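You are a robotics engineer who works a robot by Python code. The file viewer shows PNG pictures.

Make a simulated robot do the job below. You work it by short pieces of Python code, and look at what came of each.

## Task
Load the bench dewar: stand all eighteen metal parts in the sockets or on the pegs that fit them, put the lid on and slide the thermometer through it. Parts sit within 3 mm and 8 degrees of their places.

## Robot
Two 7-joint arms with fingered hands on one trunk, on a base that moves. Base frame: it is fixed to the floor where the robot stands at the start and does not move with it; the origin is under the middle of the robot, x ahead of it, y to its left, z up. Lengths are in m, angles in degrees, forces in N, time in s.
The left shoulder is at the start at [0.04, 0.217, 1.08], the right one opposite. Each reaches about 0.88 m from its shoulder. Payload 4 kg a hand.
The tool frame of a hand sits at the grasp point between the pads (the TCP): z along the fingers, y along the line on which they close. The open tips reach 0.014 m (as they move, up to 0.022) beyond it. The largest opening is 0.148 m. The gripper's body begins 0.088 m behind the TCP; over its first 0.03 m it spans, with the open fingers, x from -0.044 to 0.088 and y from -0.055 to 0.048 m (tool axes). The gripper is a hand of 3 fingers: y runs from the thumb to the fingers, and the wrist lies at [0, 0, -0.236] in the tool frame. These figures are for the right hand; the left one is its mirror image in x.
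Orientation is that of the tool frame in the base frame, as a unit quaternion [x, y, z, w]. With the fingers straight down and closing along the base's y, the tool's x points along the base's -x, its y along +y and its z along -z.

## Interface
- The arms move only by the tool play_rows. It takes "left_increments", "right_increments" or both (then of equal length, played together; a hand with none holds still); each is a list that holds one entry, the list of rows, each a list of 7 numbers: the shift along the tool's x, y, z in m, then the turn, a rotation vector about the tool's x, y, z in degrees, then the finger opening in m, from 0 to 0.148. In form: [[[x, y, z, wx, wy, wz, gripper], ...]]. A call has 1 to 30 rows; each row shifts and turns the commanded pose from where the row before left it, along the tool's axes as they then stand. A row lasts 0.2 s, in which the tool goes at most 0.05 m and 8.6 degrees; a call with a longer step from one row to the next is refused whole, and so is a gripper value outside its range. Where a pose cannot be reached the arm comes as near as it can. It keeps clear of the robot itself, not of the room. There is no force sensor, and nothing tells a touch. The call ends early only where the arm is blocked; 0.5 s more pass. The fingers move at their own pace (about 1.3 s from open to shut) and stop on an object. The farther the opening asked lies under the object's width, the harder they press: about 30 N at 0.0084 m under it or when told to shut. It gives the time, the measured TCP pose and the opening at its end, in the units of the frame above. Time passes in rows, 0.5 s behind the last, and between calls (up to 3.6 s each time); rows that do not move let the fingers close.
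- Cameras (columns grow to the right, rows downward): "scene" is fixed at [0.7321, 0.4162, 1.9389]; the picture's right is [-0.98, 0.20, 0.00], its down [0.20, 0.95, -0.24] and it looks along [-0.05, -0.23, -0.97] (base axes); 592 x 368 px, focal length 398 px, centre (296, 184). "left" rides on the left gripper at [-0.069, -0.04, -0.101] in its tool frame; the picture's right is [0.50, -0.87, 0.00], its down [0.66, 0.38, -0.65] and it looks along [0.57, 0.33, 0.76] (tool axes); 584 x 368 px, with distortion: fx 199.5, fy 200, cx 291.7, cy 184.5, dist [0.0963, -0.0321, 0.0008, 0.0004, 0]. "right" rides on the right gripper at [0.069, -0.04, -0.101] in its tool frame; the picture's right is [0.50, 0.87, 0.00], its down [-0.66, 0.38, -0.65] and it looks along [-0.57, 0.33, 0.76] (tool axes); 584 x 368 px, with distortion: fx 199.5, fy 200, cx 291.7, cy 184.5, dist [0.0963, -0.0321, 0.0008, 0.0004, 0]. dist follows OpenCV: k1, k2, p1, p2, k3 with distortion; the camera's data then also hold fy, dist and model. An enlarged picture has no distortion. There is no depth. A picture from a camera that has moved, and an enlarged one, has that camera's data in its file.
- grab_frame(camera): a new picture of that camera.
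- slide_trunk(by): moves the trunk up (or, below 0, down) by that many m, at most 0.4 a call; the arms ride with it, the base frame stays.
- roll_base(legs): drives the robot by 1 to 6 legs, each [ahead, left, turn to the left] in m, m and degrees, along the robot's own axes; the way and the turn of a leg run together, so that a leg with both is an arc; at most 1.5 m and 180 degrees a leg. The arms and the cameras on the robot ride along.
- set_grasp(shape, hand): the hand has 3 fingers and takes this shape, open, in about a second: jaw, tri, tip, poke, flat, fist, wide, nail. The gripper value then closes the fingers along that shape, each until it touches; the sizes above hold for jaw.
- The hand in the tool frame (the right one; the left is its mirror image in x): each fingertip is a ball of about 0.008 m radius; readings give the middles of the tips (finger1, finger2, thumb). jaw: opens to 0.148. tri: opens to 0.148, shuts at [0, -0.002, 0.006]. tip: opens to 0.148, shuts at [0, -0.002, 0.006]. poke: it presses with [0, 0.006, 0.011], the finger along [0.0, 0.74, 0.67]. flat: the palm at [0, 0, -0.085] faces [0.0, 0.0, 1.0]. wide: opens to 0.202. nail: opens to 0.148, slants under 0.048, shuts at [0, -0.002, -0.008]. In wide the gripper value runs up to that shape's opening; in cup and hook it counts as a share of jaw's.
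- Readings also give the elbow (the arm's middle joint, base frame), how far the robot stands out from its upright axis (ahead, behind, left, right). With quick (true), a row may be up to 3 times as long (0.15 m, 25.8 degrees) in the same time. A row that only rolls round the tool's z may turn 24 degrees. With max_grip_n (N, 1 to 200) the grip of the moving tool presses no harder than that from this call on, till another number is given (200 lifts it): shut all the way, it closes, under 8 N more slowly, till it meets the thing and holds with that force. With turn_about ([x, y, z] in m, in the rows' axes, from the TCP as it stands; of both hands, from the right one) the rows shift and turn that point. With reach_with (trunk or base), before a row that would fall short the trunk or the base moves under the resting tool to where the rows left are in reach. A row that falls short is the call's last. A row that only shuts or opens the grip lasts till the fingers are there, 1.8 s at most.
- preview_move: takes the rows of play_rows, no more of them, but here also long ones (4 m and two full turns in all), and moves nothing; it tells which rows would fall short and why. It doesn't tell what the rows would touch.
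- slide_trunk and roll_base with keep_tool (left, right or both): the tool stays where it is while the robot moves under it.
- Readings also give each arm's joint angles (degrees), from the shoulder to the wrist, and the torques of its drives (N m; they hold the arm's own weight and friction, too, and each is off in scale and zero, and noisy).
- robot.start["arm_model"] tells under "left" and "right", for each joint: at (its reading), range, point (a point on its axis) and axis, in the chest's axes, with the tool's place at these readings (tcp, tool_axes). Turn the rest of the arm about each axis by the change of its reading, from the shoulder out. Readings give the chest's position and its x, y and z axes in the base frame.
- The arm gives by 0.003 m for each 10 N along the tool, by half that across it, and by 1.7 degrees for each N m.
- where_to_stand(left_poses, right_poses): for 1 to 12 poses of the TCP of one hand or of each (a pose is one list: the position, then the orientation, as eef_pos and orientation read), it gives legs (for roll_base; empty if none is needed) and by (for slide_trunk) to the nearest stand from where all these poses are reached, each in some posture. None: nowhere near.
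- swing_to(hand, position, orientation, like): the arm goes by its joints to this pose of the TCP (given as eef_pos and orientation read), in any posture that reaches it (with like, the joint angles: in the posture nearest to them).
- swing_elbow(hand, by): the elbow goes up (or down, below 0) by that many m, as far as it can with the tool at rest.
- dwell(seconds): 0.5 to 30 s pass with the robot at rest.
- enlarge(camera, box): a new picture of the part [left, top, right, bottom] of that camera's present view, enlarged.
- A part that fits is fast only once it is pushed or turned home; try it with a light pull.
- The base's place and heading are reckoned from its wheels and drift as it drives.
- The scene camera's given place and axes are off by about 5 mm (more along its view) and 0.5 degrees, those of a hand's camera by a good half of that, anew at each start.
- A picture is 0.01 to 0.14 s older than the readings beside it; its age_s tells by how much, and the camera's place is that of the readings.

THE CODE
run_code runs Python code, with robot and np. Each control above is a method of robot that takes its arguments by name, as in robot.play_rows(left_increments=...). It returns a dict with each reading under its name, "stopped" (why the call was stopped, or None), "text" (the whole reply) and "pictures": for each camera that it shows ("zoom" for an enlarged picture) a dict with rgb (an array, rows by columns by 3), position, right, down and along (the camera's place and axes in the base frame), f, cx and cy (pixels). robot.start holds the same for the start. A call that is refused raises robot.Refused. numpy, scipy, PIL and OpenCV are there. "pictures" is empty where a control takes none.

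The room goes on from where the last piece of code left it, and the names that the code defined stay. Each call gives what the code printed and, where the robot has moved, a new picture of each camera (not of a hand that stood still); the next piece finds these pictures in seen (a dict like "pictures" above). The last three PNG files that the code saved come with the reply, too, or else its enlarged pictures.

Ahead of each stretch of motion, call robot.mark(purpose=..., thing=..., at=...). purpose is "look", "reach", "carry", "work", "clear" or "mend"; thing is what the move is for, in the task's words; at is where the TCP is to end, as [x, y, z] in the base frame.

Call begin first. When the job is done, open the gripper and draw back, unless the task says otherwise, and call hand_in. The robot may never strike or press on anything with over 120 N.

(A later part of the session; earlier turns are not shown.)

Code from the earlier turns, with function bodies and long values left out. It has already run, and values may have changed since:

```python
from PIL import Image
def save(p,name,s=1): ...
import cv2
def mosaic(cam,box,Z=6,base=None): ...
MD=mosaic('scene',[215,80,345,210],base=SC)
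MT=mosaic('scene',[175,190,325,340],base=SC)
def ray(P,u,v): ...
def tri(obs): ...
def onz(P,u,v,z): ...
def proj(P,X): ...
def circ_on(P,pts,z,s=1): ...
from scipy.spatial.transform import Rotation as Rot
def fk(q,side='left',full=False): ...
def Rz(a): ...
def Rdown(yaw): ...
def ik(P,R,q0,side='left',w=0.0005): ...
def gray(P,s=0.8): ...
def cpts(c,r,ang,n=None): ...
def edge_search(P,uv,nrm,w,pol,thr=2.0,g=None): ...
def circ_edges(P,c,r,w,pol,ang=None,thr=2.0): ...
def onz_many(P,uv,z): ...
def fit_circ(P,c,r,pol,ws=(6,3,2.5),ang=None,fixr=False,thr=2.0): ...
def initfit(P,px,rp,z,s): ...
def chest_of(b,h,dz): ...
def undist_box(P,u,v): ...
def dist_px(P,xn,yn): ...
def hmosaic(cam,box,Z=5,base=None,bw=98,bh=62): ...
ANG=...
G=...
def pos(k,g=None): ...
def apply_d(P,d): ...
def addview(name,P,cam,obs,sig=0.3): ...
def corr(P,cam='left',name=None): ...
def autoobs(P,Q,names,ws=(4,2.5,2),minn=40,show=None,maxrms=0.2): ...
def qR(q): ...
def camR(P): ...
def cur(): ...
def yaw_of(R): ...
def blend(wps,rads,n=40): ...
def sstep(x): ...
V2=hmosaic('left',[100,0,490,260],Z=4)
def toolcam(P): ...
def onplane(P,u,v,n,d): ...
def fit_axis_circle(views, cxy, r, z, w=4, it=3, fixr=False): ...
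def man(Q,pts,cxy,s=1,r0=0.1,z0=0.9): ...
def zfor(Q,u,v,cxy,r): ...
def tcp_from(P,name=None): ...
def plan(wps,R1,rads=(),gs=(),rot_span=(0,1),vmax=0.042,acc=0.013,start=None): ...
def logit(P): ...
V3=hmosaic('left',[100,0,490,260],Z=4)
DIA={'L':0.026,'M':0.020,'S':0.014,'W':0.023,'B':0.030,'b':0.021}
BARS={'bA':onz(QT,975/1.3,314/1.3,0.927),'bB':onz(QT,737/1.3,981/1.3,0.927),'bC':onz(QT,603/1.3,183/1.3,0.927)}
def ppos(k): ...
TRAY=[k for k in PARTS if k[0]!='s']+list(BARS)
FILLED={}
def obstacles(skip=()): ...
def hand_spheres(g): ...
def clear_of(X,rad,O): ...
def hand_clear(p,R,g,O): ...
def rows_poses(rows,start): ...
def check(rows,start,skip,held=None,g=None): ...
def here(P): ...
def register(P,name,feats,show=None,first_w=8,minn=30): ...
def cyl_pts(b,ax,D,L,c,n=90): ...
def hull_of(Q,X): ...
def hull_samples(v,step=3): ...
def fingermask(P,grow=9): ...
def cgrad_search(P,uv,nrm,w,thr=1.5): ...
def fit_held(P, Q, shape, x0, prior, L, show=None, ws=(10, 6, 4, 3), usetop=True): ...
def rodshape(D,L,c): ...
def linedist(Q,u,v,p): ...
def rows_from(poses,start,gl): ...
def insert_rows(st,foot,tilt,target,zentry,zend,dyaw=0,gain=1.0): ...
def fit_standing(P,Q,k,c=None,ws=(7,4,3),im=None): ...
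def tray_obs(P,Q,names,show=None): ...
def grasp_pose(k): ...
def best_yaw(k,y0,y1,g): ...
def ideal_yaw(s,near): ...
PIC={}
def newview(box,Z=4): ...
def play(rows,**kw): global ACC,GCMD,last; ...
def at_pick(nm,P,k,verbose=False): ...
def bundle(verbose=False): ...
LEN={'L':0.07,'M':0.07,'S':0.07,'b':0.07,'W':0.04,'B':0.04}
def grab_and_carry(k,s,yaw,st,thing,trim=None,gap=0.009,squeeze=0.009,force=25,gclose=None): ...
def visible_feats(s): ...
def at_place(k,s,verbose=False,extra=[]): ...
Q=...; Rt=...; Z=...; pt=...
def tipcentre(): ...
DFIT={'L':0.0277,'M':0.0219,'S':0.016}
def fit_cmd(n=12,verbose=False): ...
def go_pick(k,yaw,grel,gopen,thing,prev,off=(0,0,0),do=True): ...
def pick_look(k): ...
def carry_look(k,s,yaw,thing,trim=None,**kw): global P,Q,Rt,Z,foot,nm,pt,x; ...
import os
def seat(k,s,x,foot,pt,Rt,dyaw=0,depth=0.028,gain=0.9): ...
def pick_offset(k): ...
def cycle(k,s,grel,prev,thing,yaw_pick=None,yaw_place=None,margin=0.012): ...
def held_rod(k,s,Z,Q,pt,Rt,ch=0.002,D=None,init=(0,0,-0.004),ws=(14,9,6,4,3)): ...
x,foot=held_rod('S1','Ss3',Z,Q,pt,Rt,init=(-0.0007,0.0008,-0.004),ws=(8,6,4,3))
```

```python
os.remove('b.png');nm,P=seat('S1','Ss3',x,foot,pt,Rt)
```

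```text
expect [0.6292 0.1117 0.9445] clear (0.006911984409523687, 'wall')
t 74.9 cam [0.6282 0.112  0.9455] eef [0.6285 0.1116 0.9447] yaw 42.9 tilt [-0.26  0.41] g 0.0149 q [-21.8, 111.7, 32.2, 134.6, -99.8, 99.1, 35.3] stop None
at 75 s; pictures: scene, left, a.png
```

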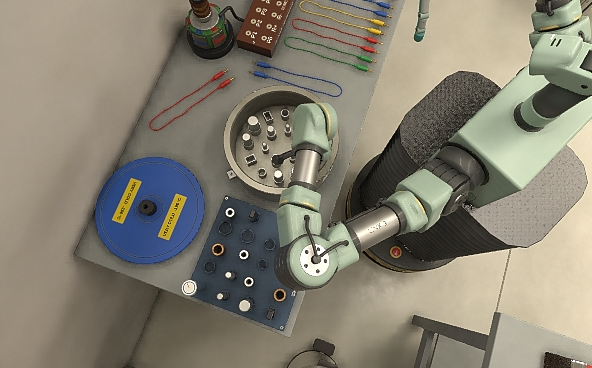

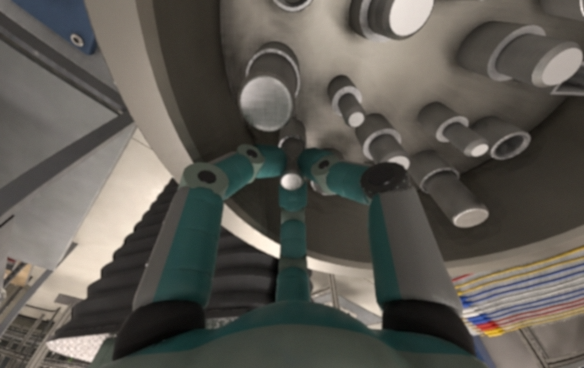

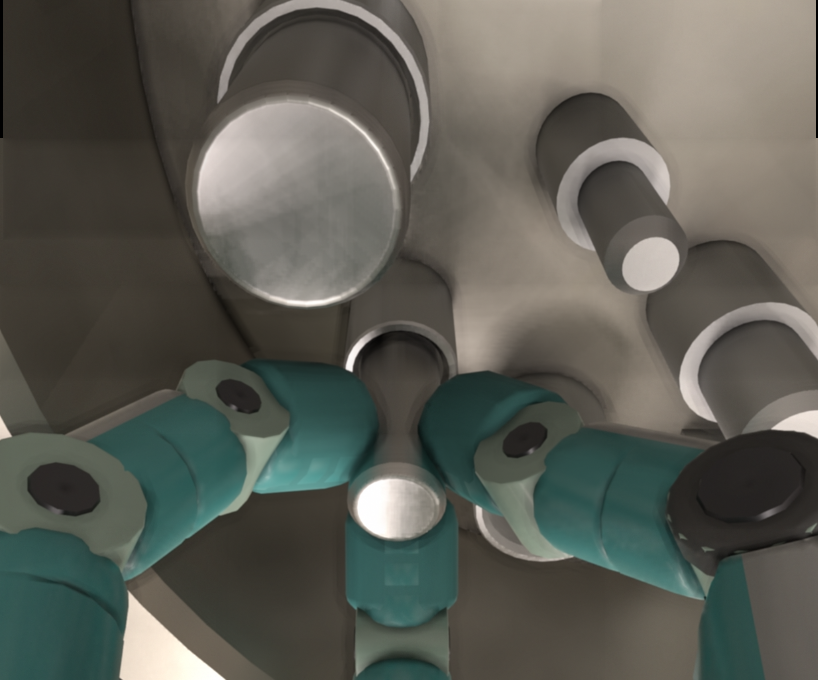

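```python
def held_rod(k,s,Z,Q,pt,Rt,ch=0.002,D=None):
    L=LEN[k[0]];D=DFIT[k[0]] if D is None else D;tc=tipcentre()[0]*0.5
    def prior(y): return np.tile(np.r_[y[3:5]/0.1,((Rt.T@(y[:3]+0.009*np.array([y[3],y[4],-1])-pt))[:2]-tc)/0.0004]/10,100)
    best=None
    for init,ws in [((0,0,-0.004),(14,9,6,4,3)),((-0.0006,0.0008,-0.004),(8,6,4,3)),((0.0003,-0.0008,-0.004),(8,6,4,3))]:
        r=fit_held(Z,Q,rodshape(D,L,ch),np.r_[pt+Rt@np.array(init),0,0],prior,L,ws=ws)
        if best is None or r[2]>best[2]: best=r
    x,med,ng,nt=fit_held(Z,Q,rodshape(D,L,ch),best[0],prior,L,show='b.png',ws=(3,))
    foot=x[:3]+L*np.array([x[3],x[4],-1])
    print('fit',round(med,2),ng,nt,'tips',np.round(tc*2000,1),'top in tool',np.round(Rt.T@(x[:3]-pt)*1000,1),'foot-target',np.round((foot-pos(s))*1000,1),'tilt',np.round(np.degrees(x[3:5]),2))
    return x,foot
cycle('S2','Ss1',0.028,'Ss3','small rod')
```

```text
yaws 43.005678619602115 45.97926330330745 42.97926330330745 (0.009043531284181618, 'S3')
S2 rows 15 clear (0.0039, 'wall') target [0.8907 0.3532 0.9233]
t 76.2 cam [0.6285 0.1117 0.9452] eef [0.6288 0.1114 0.9443] yaw 42.9 tilt [-0.27  0.39] g 0.0272 q [-21.9, 111.7, 32.2, 134.5, -99.9, 99.0, 35.3] stop None
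t 79.8 cam [0.8916 0.3523 0.9231] eef [0.891  0.3528 0.922 ] yaw 45.8 tilt [-0.11 -0.06] g 0.0281 q [48.7, 108.6, -51.6, 84.1, -112.8, 109.1, -39.9] stop None
V22 ['W2', 'W3']
model top in tool [ 0.1  0.2 -3.3] view d [-0.7  0.1  0.2]
seen top in tool [-0.7 -0.3 -3.3] foot [-0.8 -0.4 66.7]
S2 Ss1 rows 18 clear ((0.0137, 'S3'), (0.022, 'wall')) target [ 0.6661 -0.0442  0.9825]
t 84.7 cam [ 0.6669 -0.0447  0.9814] eef [ 0.6654 -0.0444  0.9807] yaw 43.1 tilt [-0.11  0.25] g 0.0126 q [-44.1, 133.2, 48.4, 103.5, -90.8, 95.1, 27.0] stop None
V23 ['PB1', 'PS1', 'PB2', 'Sl3', 'Ss1']
view d [-0.1 -0.  -0.1]
fit 0.2 166 170 tips [1.  1.2] top in tool [ 0.7  1.8 -4.9] foot-target [0.7 0.5 9.6] tilt [1.21 0.16]
at 85 s; pictures: scene, left, p.png, c.png
```

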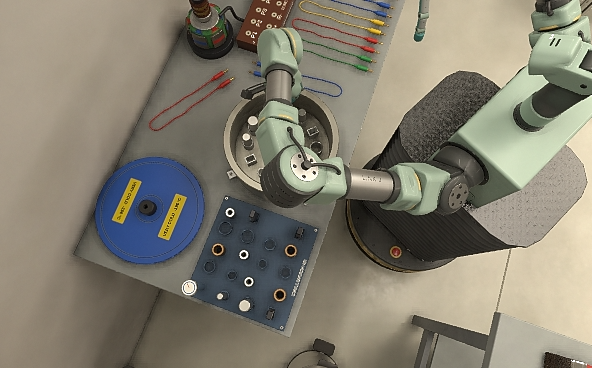

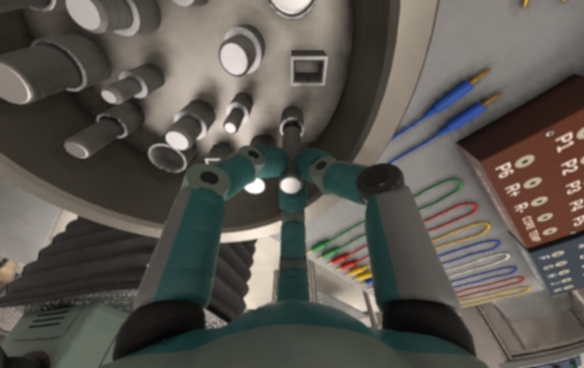

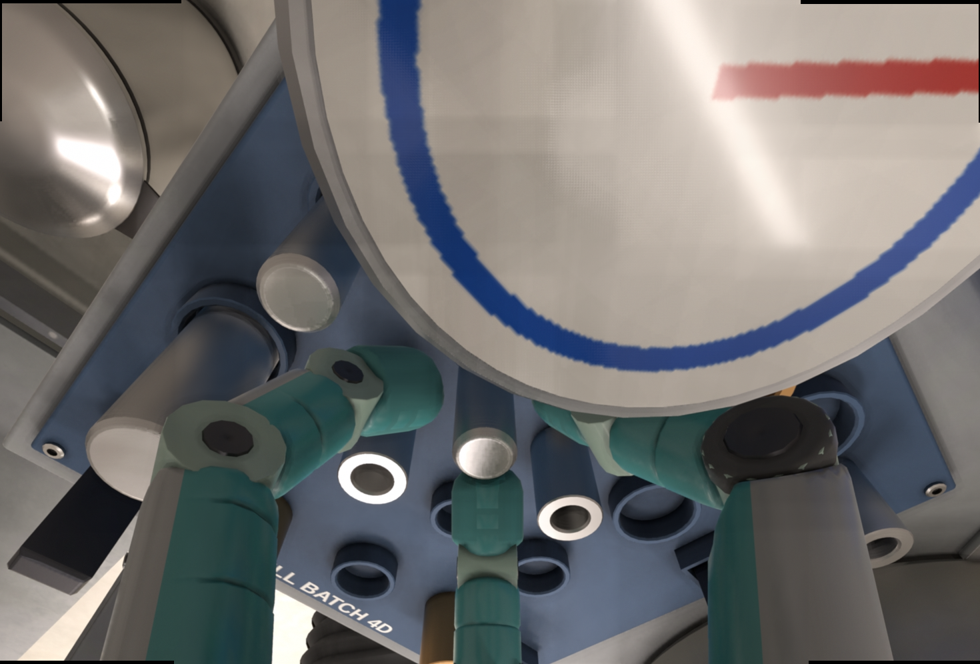

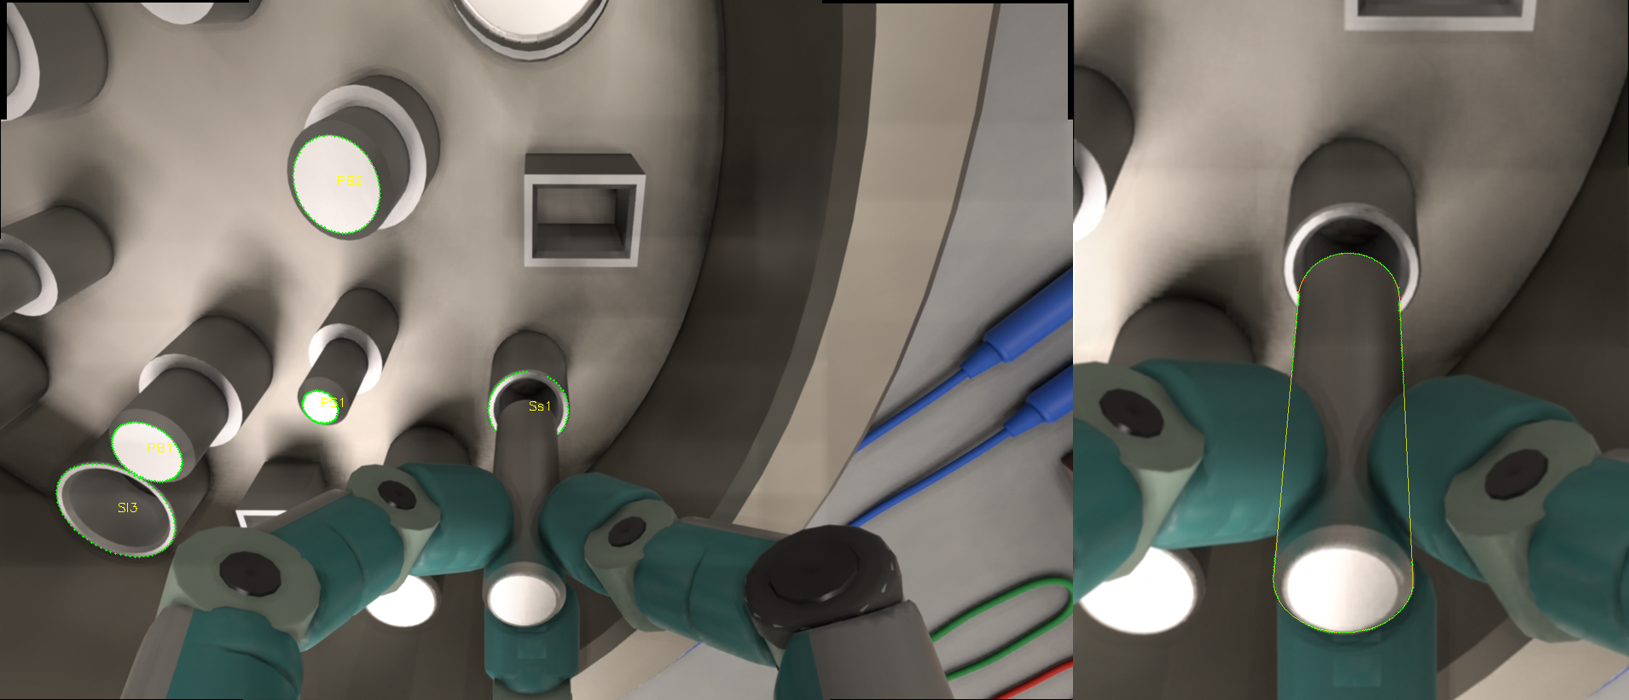

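```python
V22=PIC['V22'];Q22=corr(V22,'left','V22');QT=corr(MT,'scene')
c,e=tri([(QT,110/1.3,761/1.3),(Q22,716*1.5,80*1.5)]);print(c,e,Q22['position'])
f0=fit_circ(QT,c,0.0185,-1,ws=(8,4,3));print(f0['c'],f0['r'])
zt_=robot.enlarge(camera='scene',box=[150,255,248,317])['pictures']['zoom'];Qz=corr(zt_,'scene')
f1=fit_circ(Qz,c,0.0185,-1,ws=(8,4,3));print(f1['c'],f1['r']);save(zt_,'a.png',1.5)
TH_TOP=c.copy()
```

```text
[0.971  0.3658 0.9974] [np.float64(4.3262694537272814e-05), np.float64(4.3262694537334797e-05)] [0.9706 0.3752 1.0237]
[0.971  0.3658 0.9974] 0.01690166119878402
[0.971  0.3659 0.9974] 0.01696514069365807
at 85 s; pictures: a.png
```

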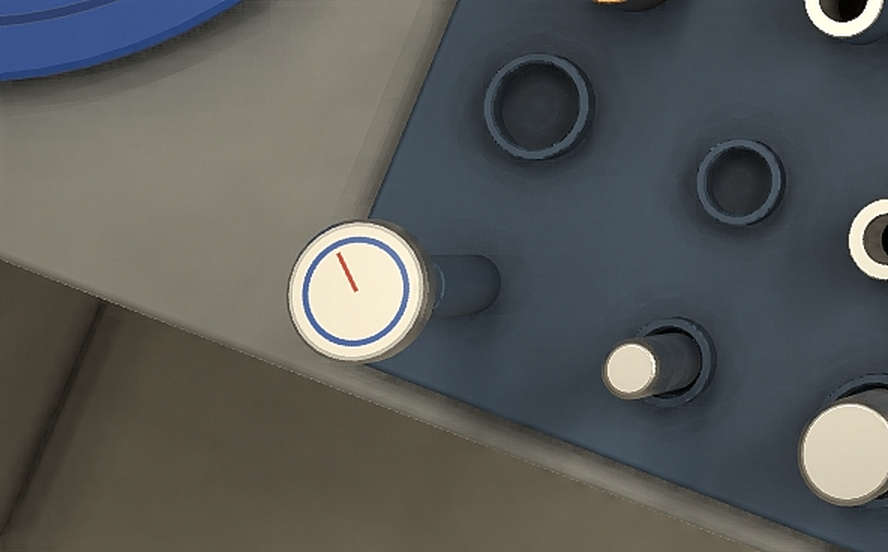

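```python
THERM=TH_TOP[:2].copy()
def obstacles(skip=()):
    O=[]
    for k in TRAY:
        if k not in skip: p=ppos(k);O.append((k,p[0],p[1],DIA[k[0]]/2,p[2]+0.001))
    for k in ANG:
        if k in skip: continue
        p=pos(k)
        if k in FILLED: O.append((k,p[0],p[1],DIA[FILLED[k][0]]/2+0.001,G['ZS']+0.042))
        O.append((k,p[0],p[1],{'PB':0.010,'PS':0.006,'Sl':0.017,'Sm':0.014,'Ss':0.011}.get(k[:2],0.016),p[2]))
    if 'therm' not in skip: O.append(('therm',THERM[0],THERM[1],0.022,1.012))
    return O
os.remove('a.png');nm,P=seat('S2','Ss1',x,foot,pt,Rt)
O=obstacles(['S3'])
for y in range(-20,120,10): print(y,hand_clear(grasp_pose('S3'),Rdown(y),0.028,O))
```

```text
expect [ 0.6678 -0.045   0.9438] clear (0.005630954028363602, 'wall')
t 87.1 cam [ 0.6678 -0.045   0.9453] eef [ 0.6674 -0.0429  0.9443] yaw 42.8 tilt [-1.17 -0.16] g 0.0126 q [-49.0, 131.3, 49.4, 105.4, -92.8, 91.1, 29.6] stop None
-20 (-0.0016384366913715122, 'therm')
-10 (-0.0027593162810612797, 'therm')
0 (-0.0027593162810612797, 'therm')
10 (-0.0025885616821681966, 'therm')
20 (0.0006509114622936206, 'therm')
30 (-0.005938393078183767, 'therm')
40 (-0.013872874980572257, 'therm')
50 (-0.01967948889402138, 'therm')
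60 (-0.02062328692298729, 'therm')
70 (-0.017100757206904994, 'therm')
80 (-0.009861555676207145, 'therm')
90 (-0.0015358754004531263, 'therm')
100 (0.006806039679764677, 'therm')
110 (0.01050070535429077, 'therm')
at 87 s; pictures: scene, left, a.png
```

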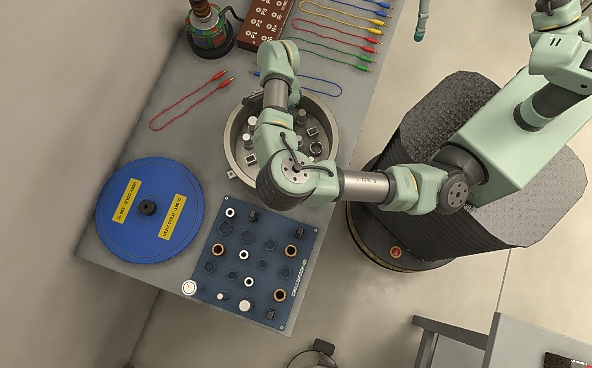

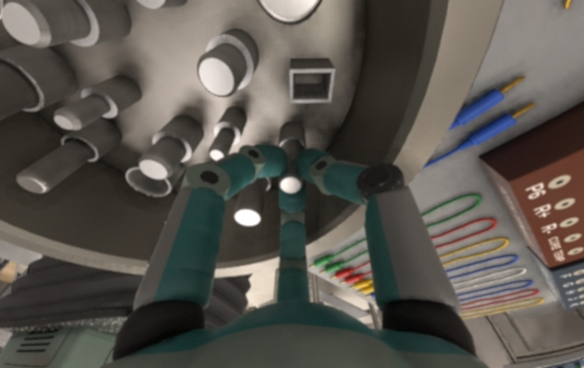

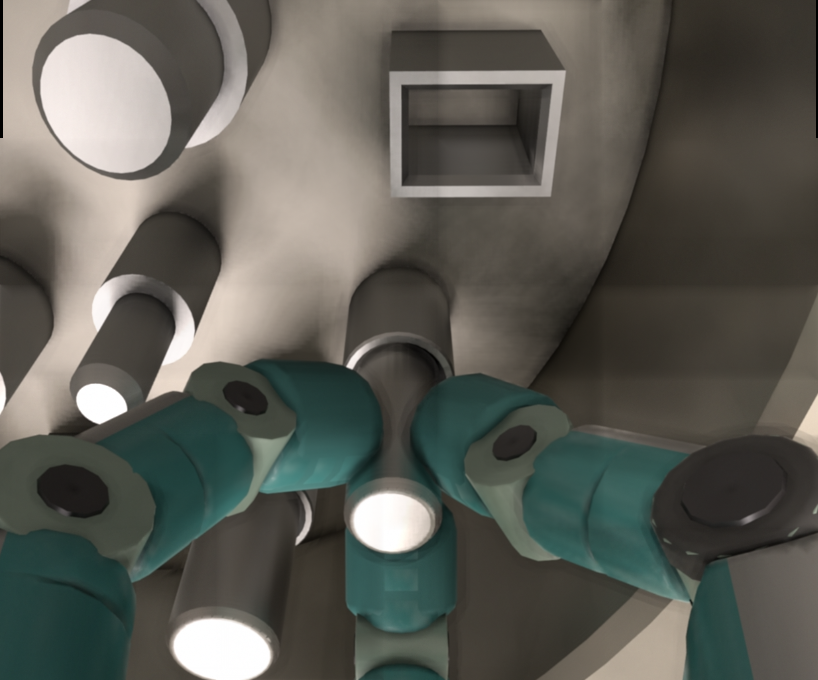

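```python
cycle('S3','Ss2',0.028,'Ss1','small rod',yaw_pick=112,yaw_place=ideal_yaw('Ss2',73))
```

```text
yaws 42.94895168312966 112 72.93667908881275 None
S3 rows 19 clear (-0.0037, 'L3') target [0.9196 0.3987 0.9232]
at 87 s; pictures: scene
```

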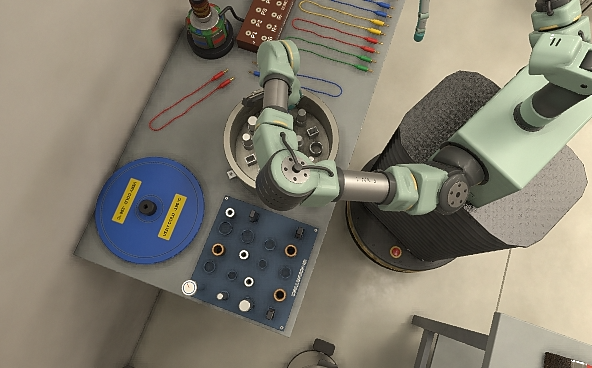

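```python
def rows_poses(rows,start):
    p,R=start;out=[]
    for r in rows:
        for h in range(1,5):
            out.append((p+R@np.array(r[:3])*h/4,R@Rot.from_rotvec(np.radians(r[3:6])*h/4).as_matrix(),r[6]))
        p,R=out[-1][:2]
    return out
cycle('S3','Ss2',0.028,'Ss1','small rod',yaw_pick=112,yaw_place=ideal_yaw('Ss2',73))
```

```text
yaws 42.94895168312966 112 72.93667908881275 None
S3 rows 19 clear (0.0044, 'wall') target [0.9196 0.3987 0.9232]
t 88.4 cam [ 0.6677 -0.0452  0.9456] eef [ 0.6673 -0.0432  0.9446] yaw 42.8 tilt [-1.16 -0.19] g 0.0283 q [-49.0, 131.3, 49.4, 105.3, -92.7, 91.1, 29.6] stop None
t 92.8 cam [0.9202 0.3984 0.9227] eef [0.9191 0.3969 0.9212] yaw 111.8 tilt [-0.16  0.04] g 0.0294 q [59.0, 105.6, -57.6, 72.6, -121.9, 116.2, 12.1] stop None
V25 ['W2', 'B1']
model top in tool [-0.  -0.6 -3.1] view d [-0.6  0.2 -0.2]
seen top in tool [-0.8 -1.3 -3.1] foot [-0.7 -1.6 66.9]
S3 Ss2 rows 15 clear ((0.0104, 'therm'), (0.0146, 'wall')) target [0.7616 0.1079 0.9821]
t 97.3 cam [0.7629 0.1073 0.9815] eef [0.7613 0.1073 0.9809] yaw 73.0 tilt [ 0.02 -0.04] g 0.0152 q [-23.5, 109.0, 33.9, 106.9, -108.6, 114.1, 31.5] stop None
V26 ['PS3', 'PB3', 'PS2', 'Ss2']
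view d [-0.7  0.4  0.2]
fit 0.24 164 171 tips [-0.1  0.5] top in tool [-0.5  0.9 -4.5] foot-target [0.2 0.1 9.6] tilt [ 0.65 -0.14]
at 97 s; pictures: scene, left, p.png, c.png
```

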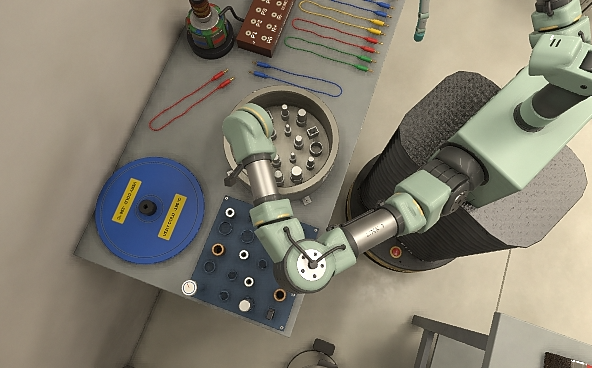

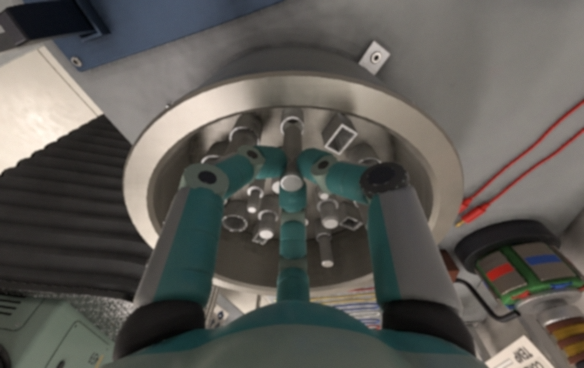

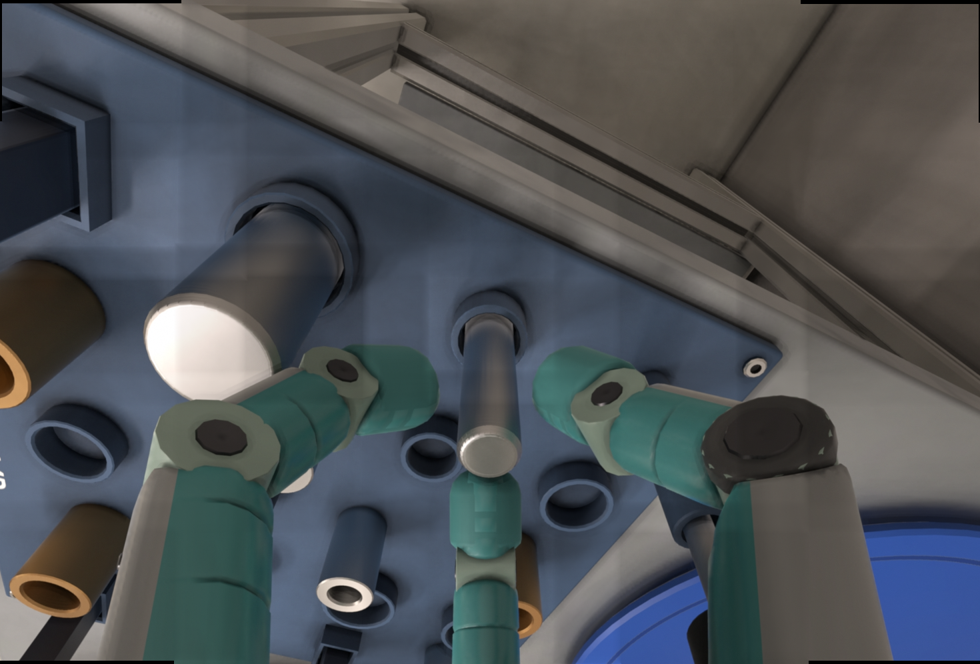

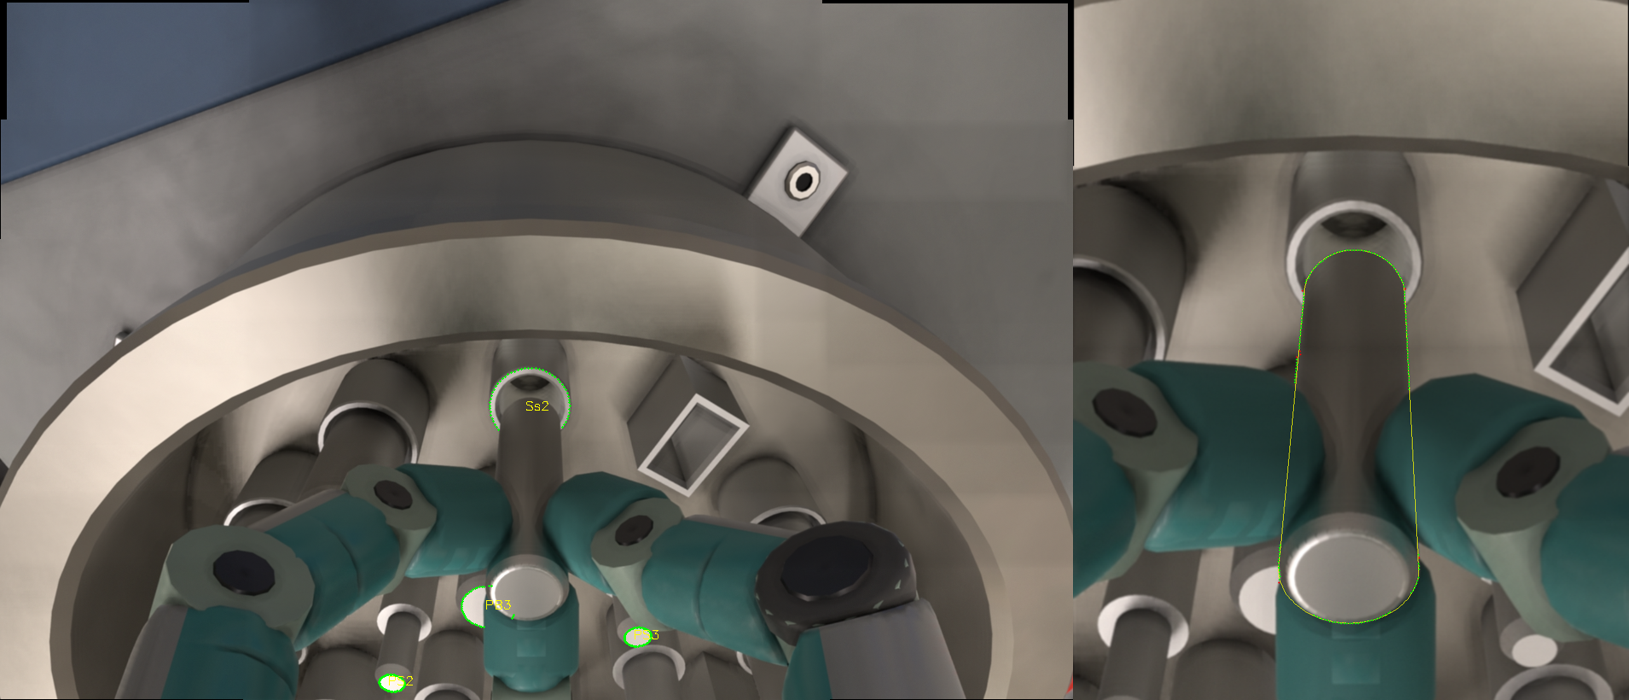

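```python
nm,P=seat('S3','Ss2',x,foot,pt,Rt)
```

```text
expect [0.7625 0.1073 0.9441] clear (0.006085025399754206, 'wall')
t 99.8 cam [0.7627 0.1063 0.9452] eef [0.7617 0.1072 0.9446] yaw 73.0 tilt [-0.59  0.13] g 0.0152 q [-27.4, 107.0, 33.1, 108.5, -108.8, 108.8, 34.7] stop None
at 100 s; pictures: scene, left, a.png
```

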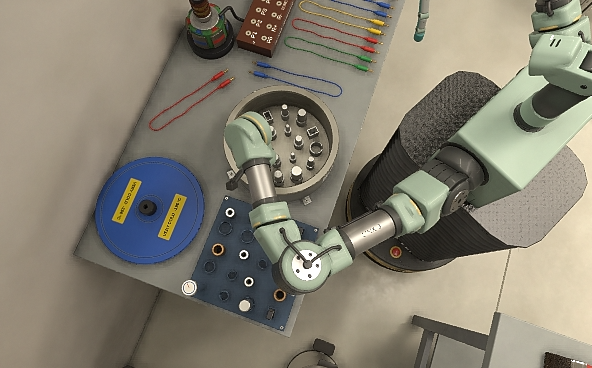

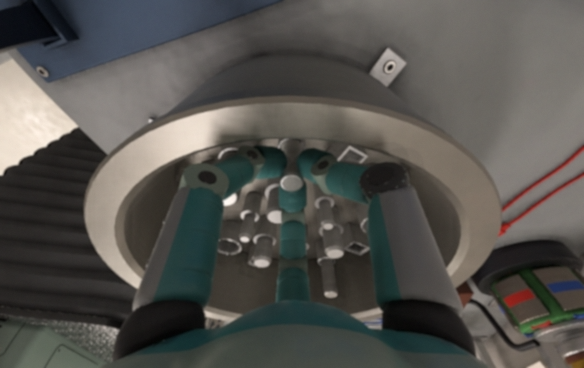

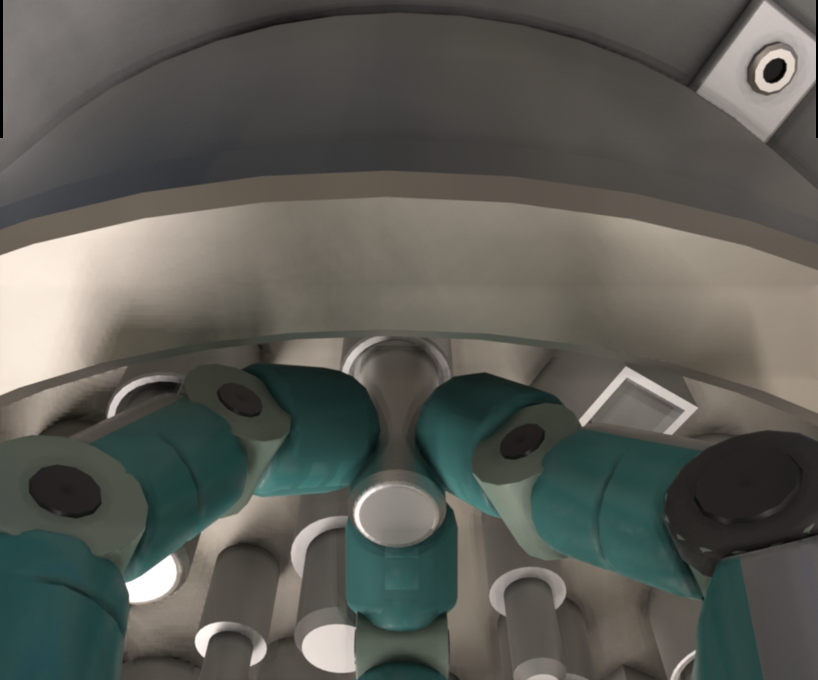

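```python
cycle('L3','Sl3',0.027,'Ss2','large rod',yaw_place=ideal_yaw('Sl3',73))
```

```text
yaws 72.91271171094334 72.91271171094334 72.92562049528775 (0.021217044272299503, 'W3')
L3 rows 14 clear (0.0046, 'wall') target [0.866  0.4329 0.9225]
t 101.2 cam [0.7623 0.1061 0.9455] eef [0.7612 0.1069 0.9449] yaw 73.0 tilt [-0.54  0.09] g 0.0274 q [-27.4, 107.1, 33.1, 108.6, -108.8, 108.8, 34.8] stop None
t 105.0 cam [0.8662 0.4342 0.9224] eef [0.8664 0.435  0.9223] yaw 72.9 tilt [ 0.19 -0.03] g 0.0398 q [68.6, 116.0, -67.8, 86.2, -118.7, 113.9, -22.9] stop None
V28 ['W2', 'W3', 'B2']
model top in tool [ 1.4 -0.3 -2.4] view d [-0.   0.3 -0.5]
seen top in tool [ 1.2 -0.4 -2.4] foot [ 1.2 -0.2 67.6]
L3 Sl3 rows 18 clear ((0.0211, 'wall'), (0.0184, 'Ss3')) target [0.6049 0.072  0.9826]
t 110.1 cam [0.6065 0.0726 0.9825] eef [0.6052 0.0736 0.9811] yaw 72.9 tilt [0.1  0.06] g 0.0268 q [-24.6, 121.9, 38.8, 131.0, -90.3, 94.3, 69.5] stop None
V29 ['PS2', 'PB1', 'PS1', 'Sl3']
view d [-0.5 -0.5  0.6]
fit 0.51 211 241 tips [-0.1  0.2] top in tool [ 2.3  1.2 -1.7] foot-target [2.2 1.3 6.8] tilt [2.3  1.67]
at 110 s; pictures: scene, left, p.png, c.png
```

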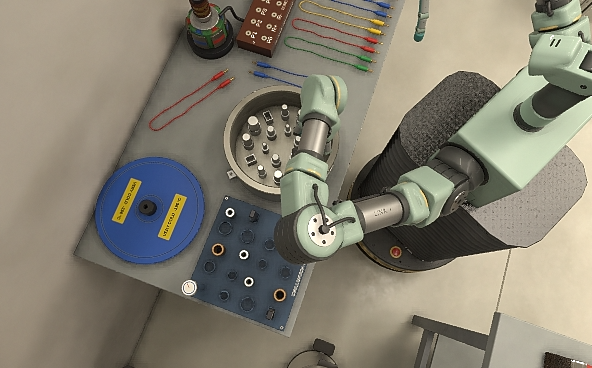

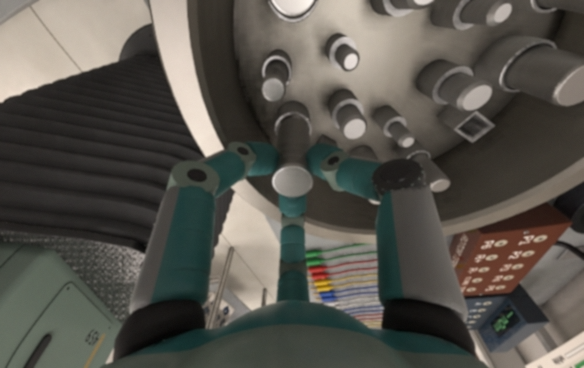

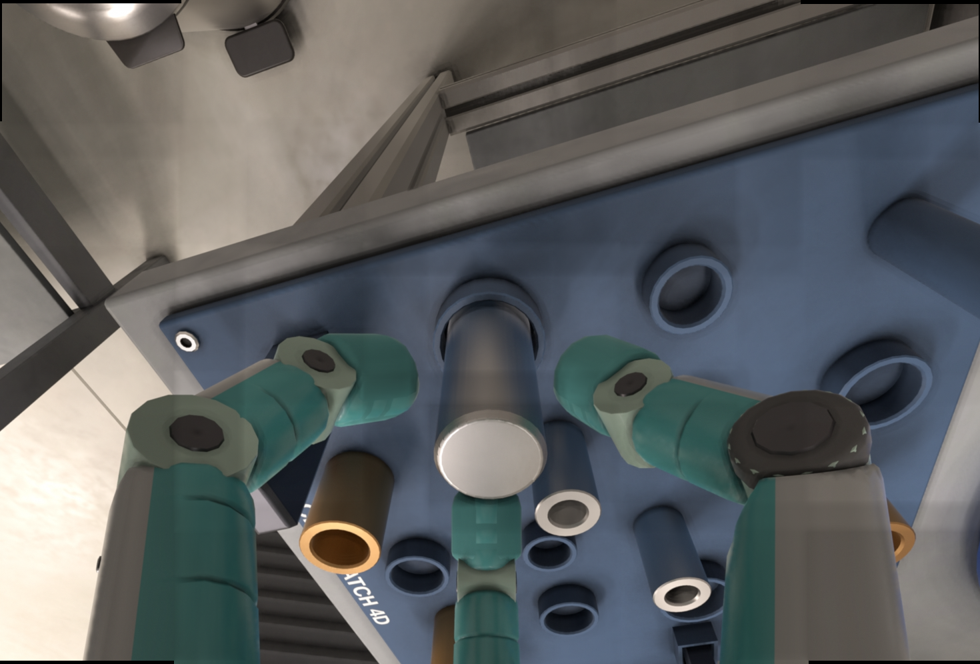

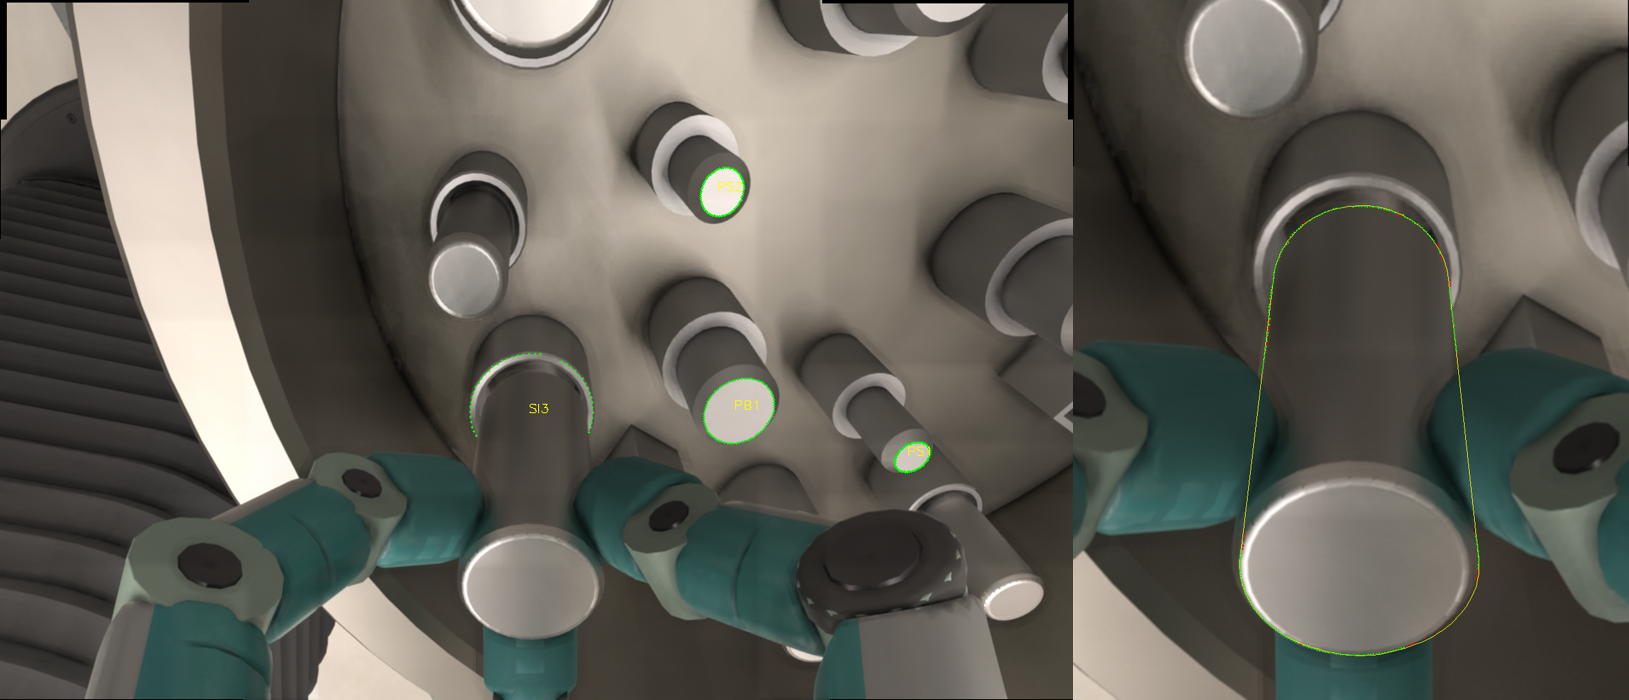

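```python
def held_rod(k,s,Z,Q,pt,Rt,ch=0.002,D=None,sg=0.0001):
    L=LEN[k[0]];D=DFIT[k[0]] if D is None else D;tc=tipcentre()[0]*0.5;dc=np.array([0.866,0.5]);dl=np.array([-0.5,0.866])
    def prior(y):
        o=(Rt.T@(y[:3]+0.009*np.array([y[3],y[4],-1])-pt))[:2]-tc
        return np.tile(np.r_[y[3:5]/0.1,o@dc/sg,o@dl/0.001]/10,100)
    best=None
    for init,ws in [((0,0,-0.004),(14,9,6,4,3)),((-0.0006,0.0008,-0.004),(8,6,4,3)),((0.0003,-0.0008,-0.004),(8,6,4,3))]:
        r=fit_held(Z,Q,rodshape(D,L,ch),np.r_[pt+Rt@np.array(init),0,0],prior,L,ws=ws)
        if best is None or r[2]>best[2]: best=r
    x,med,ng,nt=fit_held(Z,Q,rodshape(D,L,ch),best[0],prior,L,show='b.png',ws=(3,))
    foot=x[:3]+L*np.array([x[3],x[4],-1])
    print('fit',round(med,2),ng,nt,'tips',np.round(tc*2000,1),'top in tool',np.round(Rt.T@(x[:3]-pt)*1000,1),'foot-target',np.round((foot-pos(s))*1000,1),'tilt',np.round(np.degrees(x[3:5]),2))
    return x,foot
x,foot=held_rod('L3','Sl3',Z,Q,pt,Rt)
```

```text
fit 0.56 188 245 tips [-0.1  0.2] top in tool [-0.3  0.4 -3.9] foot-target [2.6 1.7 9. ] tilt [1.43 0.18]
at 110 s; pictures: b.png
```

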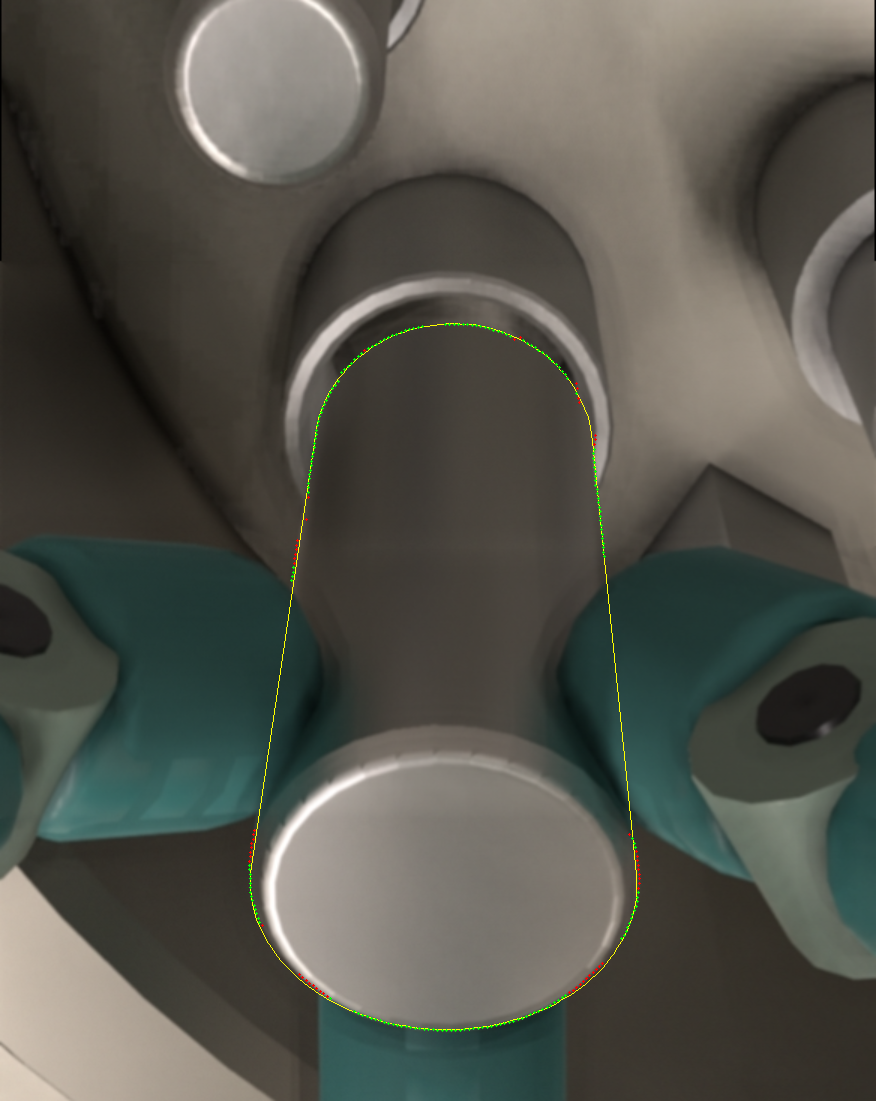

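```python
os.remove('b.png');nm,P=seat('L3','Sl3',x,foot,pt,Rt)
QT=corr(MT,'scene');QD=corr(MD,'scene')
ims=[]
for k in BARS:
    u,v=proj(QT,BARS[k])[0].astype(int);ims.append(cv2.resize(MT['rgb'][v-60:v+60,u-60:u+60],None,fx=4,fy=4,interpolation=cv2.INTER_CUBIC))
ims2=[]
for k in ['R1','R2','R3']:
    u,v=proj(QD,pos(k))[0].astype(int);ims2.append(cv2.resize(MD['rgb'][v-60:v+60,u-60:u+60],None,fx=4,fy=4,interpolation=cv2.INTER_CUBIC))
Image.fromarray(np.vstack([(np.hstack(ims).astype(float)/255)**0.6*255,np.hstack(ims2)]).astype(np.uint8)).save('b.png')
```

```text
expect [0.6054 0.0718 0.9448] clear (0.0036380716018500295, 'wall')
t 112.4 cam [0.6048 0.0704 0.945 ] eef [0.6043 0.0706 0.9444] yaw 72.8 tilt [-1.5   0.02] g 0.0268 q [-29.6, 120.8, 37.2, 132.7, -92.5, 88.5, 73.1] stop None
at 112 s; pictures: scene, left, a.png, b.png
```

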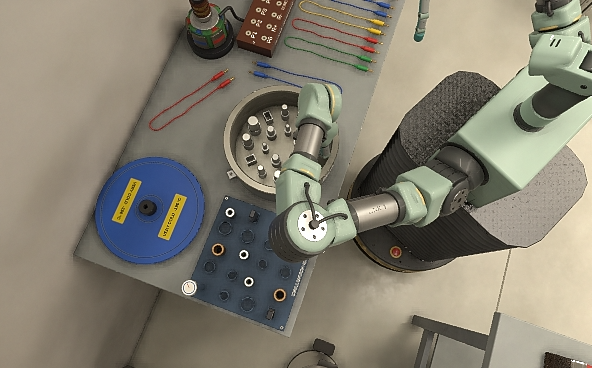

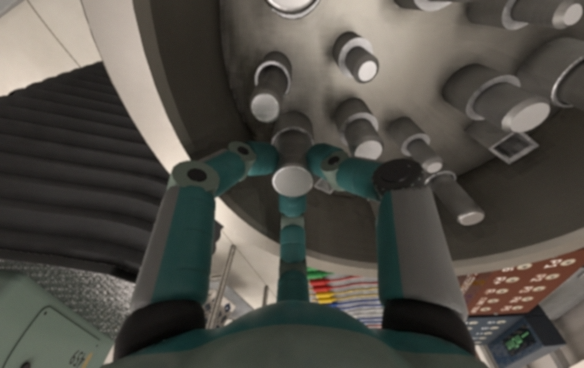

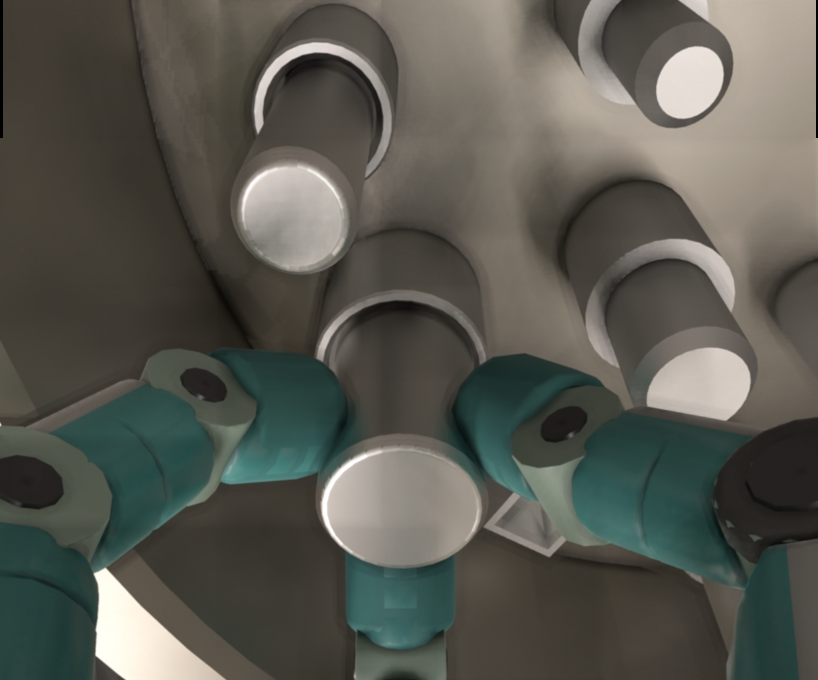

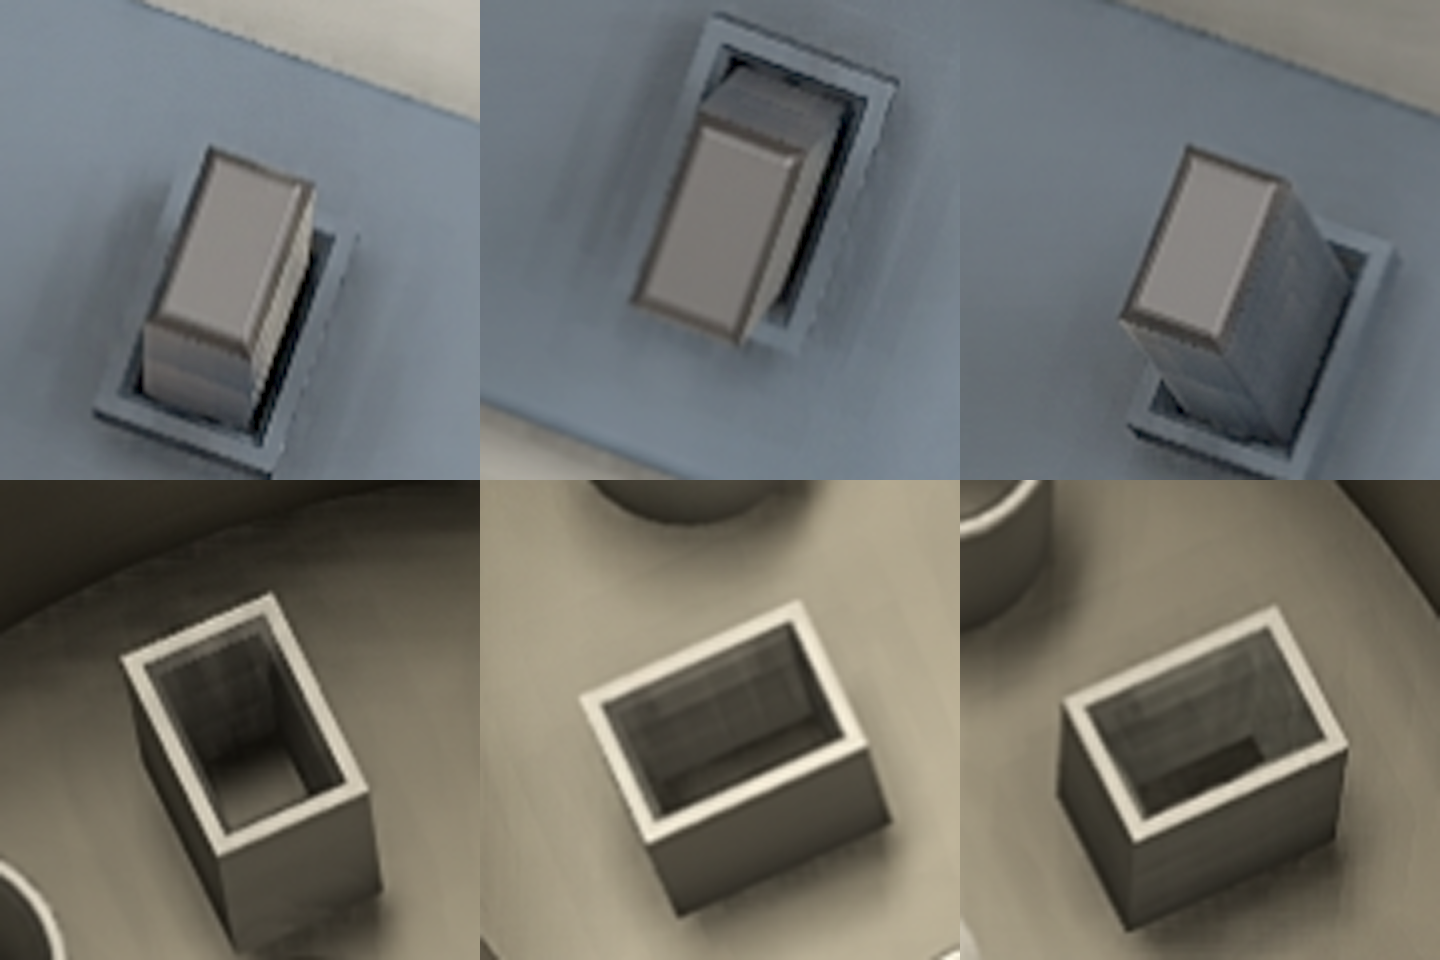

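```python
def rect_from(Q,c0,pts,ox,oy,z):
    u,v=proj(Q,c0)[0].astype(int)
    X=np.array([onz(Q,u-60+(a-ox+0.5)/4-0.5,v-60+(b-oy+0.5)/4-0.5,z) for a,b in pts]);c=X.mean(0)
    e1=((X[1]-X[0])+(X[2]-X[3]))/2;e2=((X[3]-X[0])+(X[2]-X[1]))/2
    return c,np.linalg.norm(e1),np.linalg.norm(e2),np.degrees(np.arctan2(e1[1],e1[0])),np.degrees(np.arctan2(e2[1],e2[0]))
BC={}
for k,ox,pts in [('bA',0,[(210,147),(315,185),(250,358),(146,320)]),('bB',480,[(699,113),(807,153),(741,344),(631,303)]),('bC',960,[(1188,146),(1291,183),(1222,351),(1120,318)])]:
    r=rect_from(QT,BARS[k],pts,ox,0,G['zM']-0.0015);print(k,r,BARS[k]);BC[k]=r
for k,ox,pts,pin in [('R1',0,[(122,658),(273,592),(368,788),(219,856)],[(145,667),(265,616),(345,782),(227,833)]),('R2',480,[(580,698),(800,600),(866,742),(648,843)],[(603,706),(791,622),(843,735),(657,819)]),('R3',960,[(1063,702),(1277,606),(1348,746),(1134,842)],[(1085,710),(1270,627),(1325,738),(1143,821)])]:
    print(k,rect_from(QD,pos(k),pts,ox,480,G['ZS']),pos(k),np.degrees(G['th'])+ANG[k]);print('   in',rect_from(QD,pos(k),pin,ox,480,G['ZS'])[1:3])
Q3=corr(V3,'left','V3');Q2=corr(V2,'left','V2')
X=np.array([onz(Q2,u,v,G['zM']-0.002) for u,v in [(991,28),(1129,3),(1115,102),(985,124)]]);print(X.mean(0),np.linalg.norm(np.diff(np.r_[X,X[:1]],axis=0),axis=1),np.degrees(np.arctan2(*(X[0]-X[1])[[1,0]])))
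```

```text
bA (array([0.6976, 0.2844, 0.9243]), np.float64(0.011671128065201536), np.float64(0.01942005609037378), np.float64(147.73067413676438), np.float64(57.22297839418498)) [0.6963 0.2839 0.9258]
bB (array([0.812 , 0.4671, 0.9243]), np.float64(0.01161310083251432), np.float64(0.019230367847961945), np.float64(148.37767212658588), np.float64(58.30763756281921)) [0.8116 0.4686 0.9258]
bC (array([0.8058, 0.2166, 0.9243]), np.float64(0.011603822702955329), np.float64(0.019467445926052308), np.float64(148.84936264899682), np.float64(57.346718012998565)) [0.8057 0.2164 0.9258]
R1 (array([ 0.7145, -0.046 ,  0.9066]), np.float64(0.01898208889933268), np.float64(0.026896976787889985), np.float64(-166.42849087842055), np.float64(102.92741542866544)) [ 0.7147 -0.0458  0.9066] 282.9465103898448
   in (np.float64(0.014948915637485172), np.float64(0.022668589704567338))
R2 (array([0.7843, 0.0655, 0.9066]), np.float64(0.026807236049242344), np.float64(0.018572002782528792), np.float64(-166.54366949477702), np.float64(103.10017185215456)) [0.7844 0.0656 0.9066] 12.946510389844795
   in (np.float64(0.022844704136318603), np.float64(0.014636485089438368))
R3 (array([0.6032, 0.0239, 0.9066]), np.float64(0.027066780041950143), np.float64(0.018710168057505385), np.float64(-166.83378162965178), np.float64(102.73321502278996)) [0.6033 0.0239 0.9066] 192.9465103898448
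   in (np.float64(0.023245705875461115), np.float64(0.014844320368374991))
[0.8061 0.2165 0.9238] [0.0198 0.0118 0.0199 0.0117] 57.90666586771429
at 112 s; pictures: none, as the robot has not moved
```

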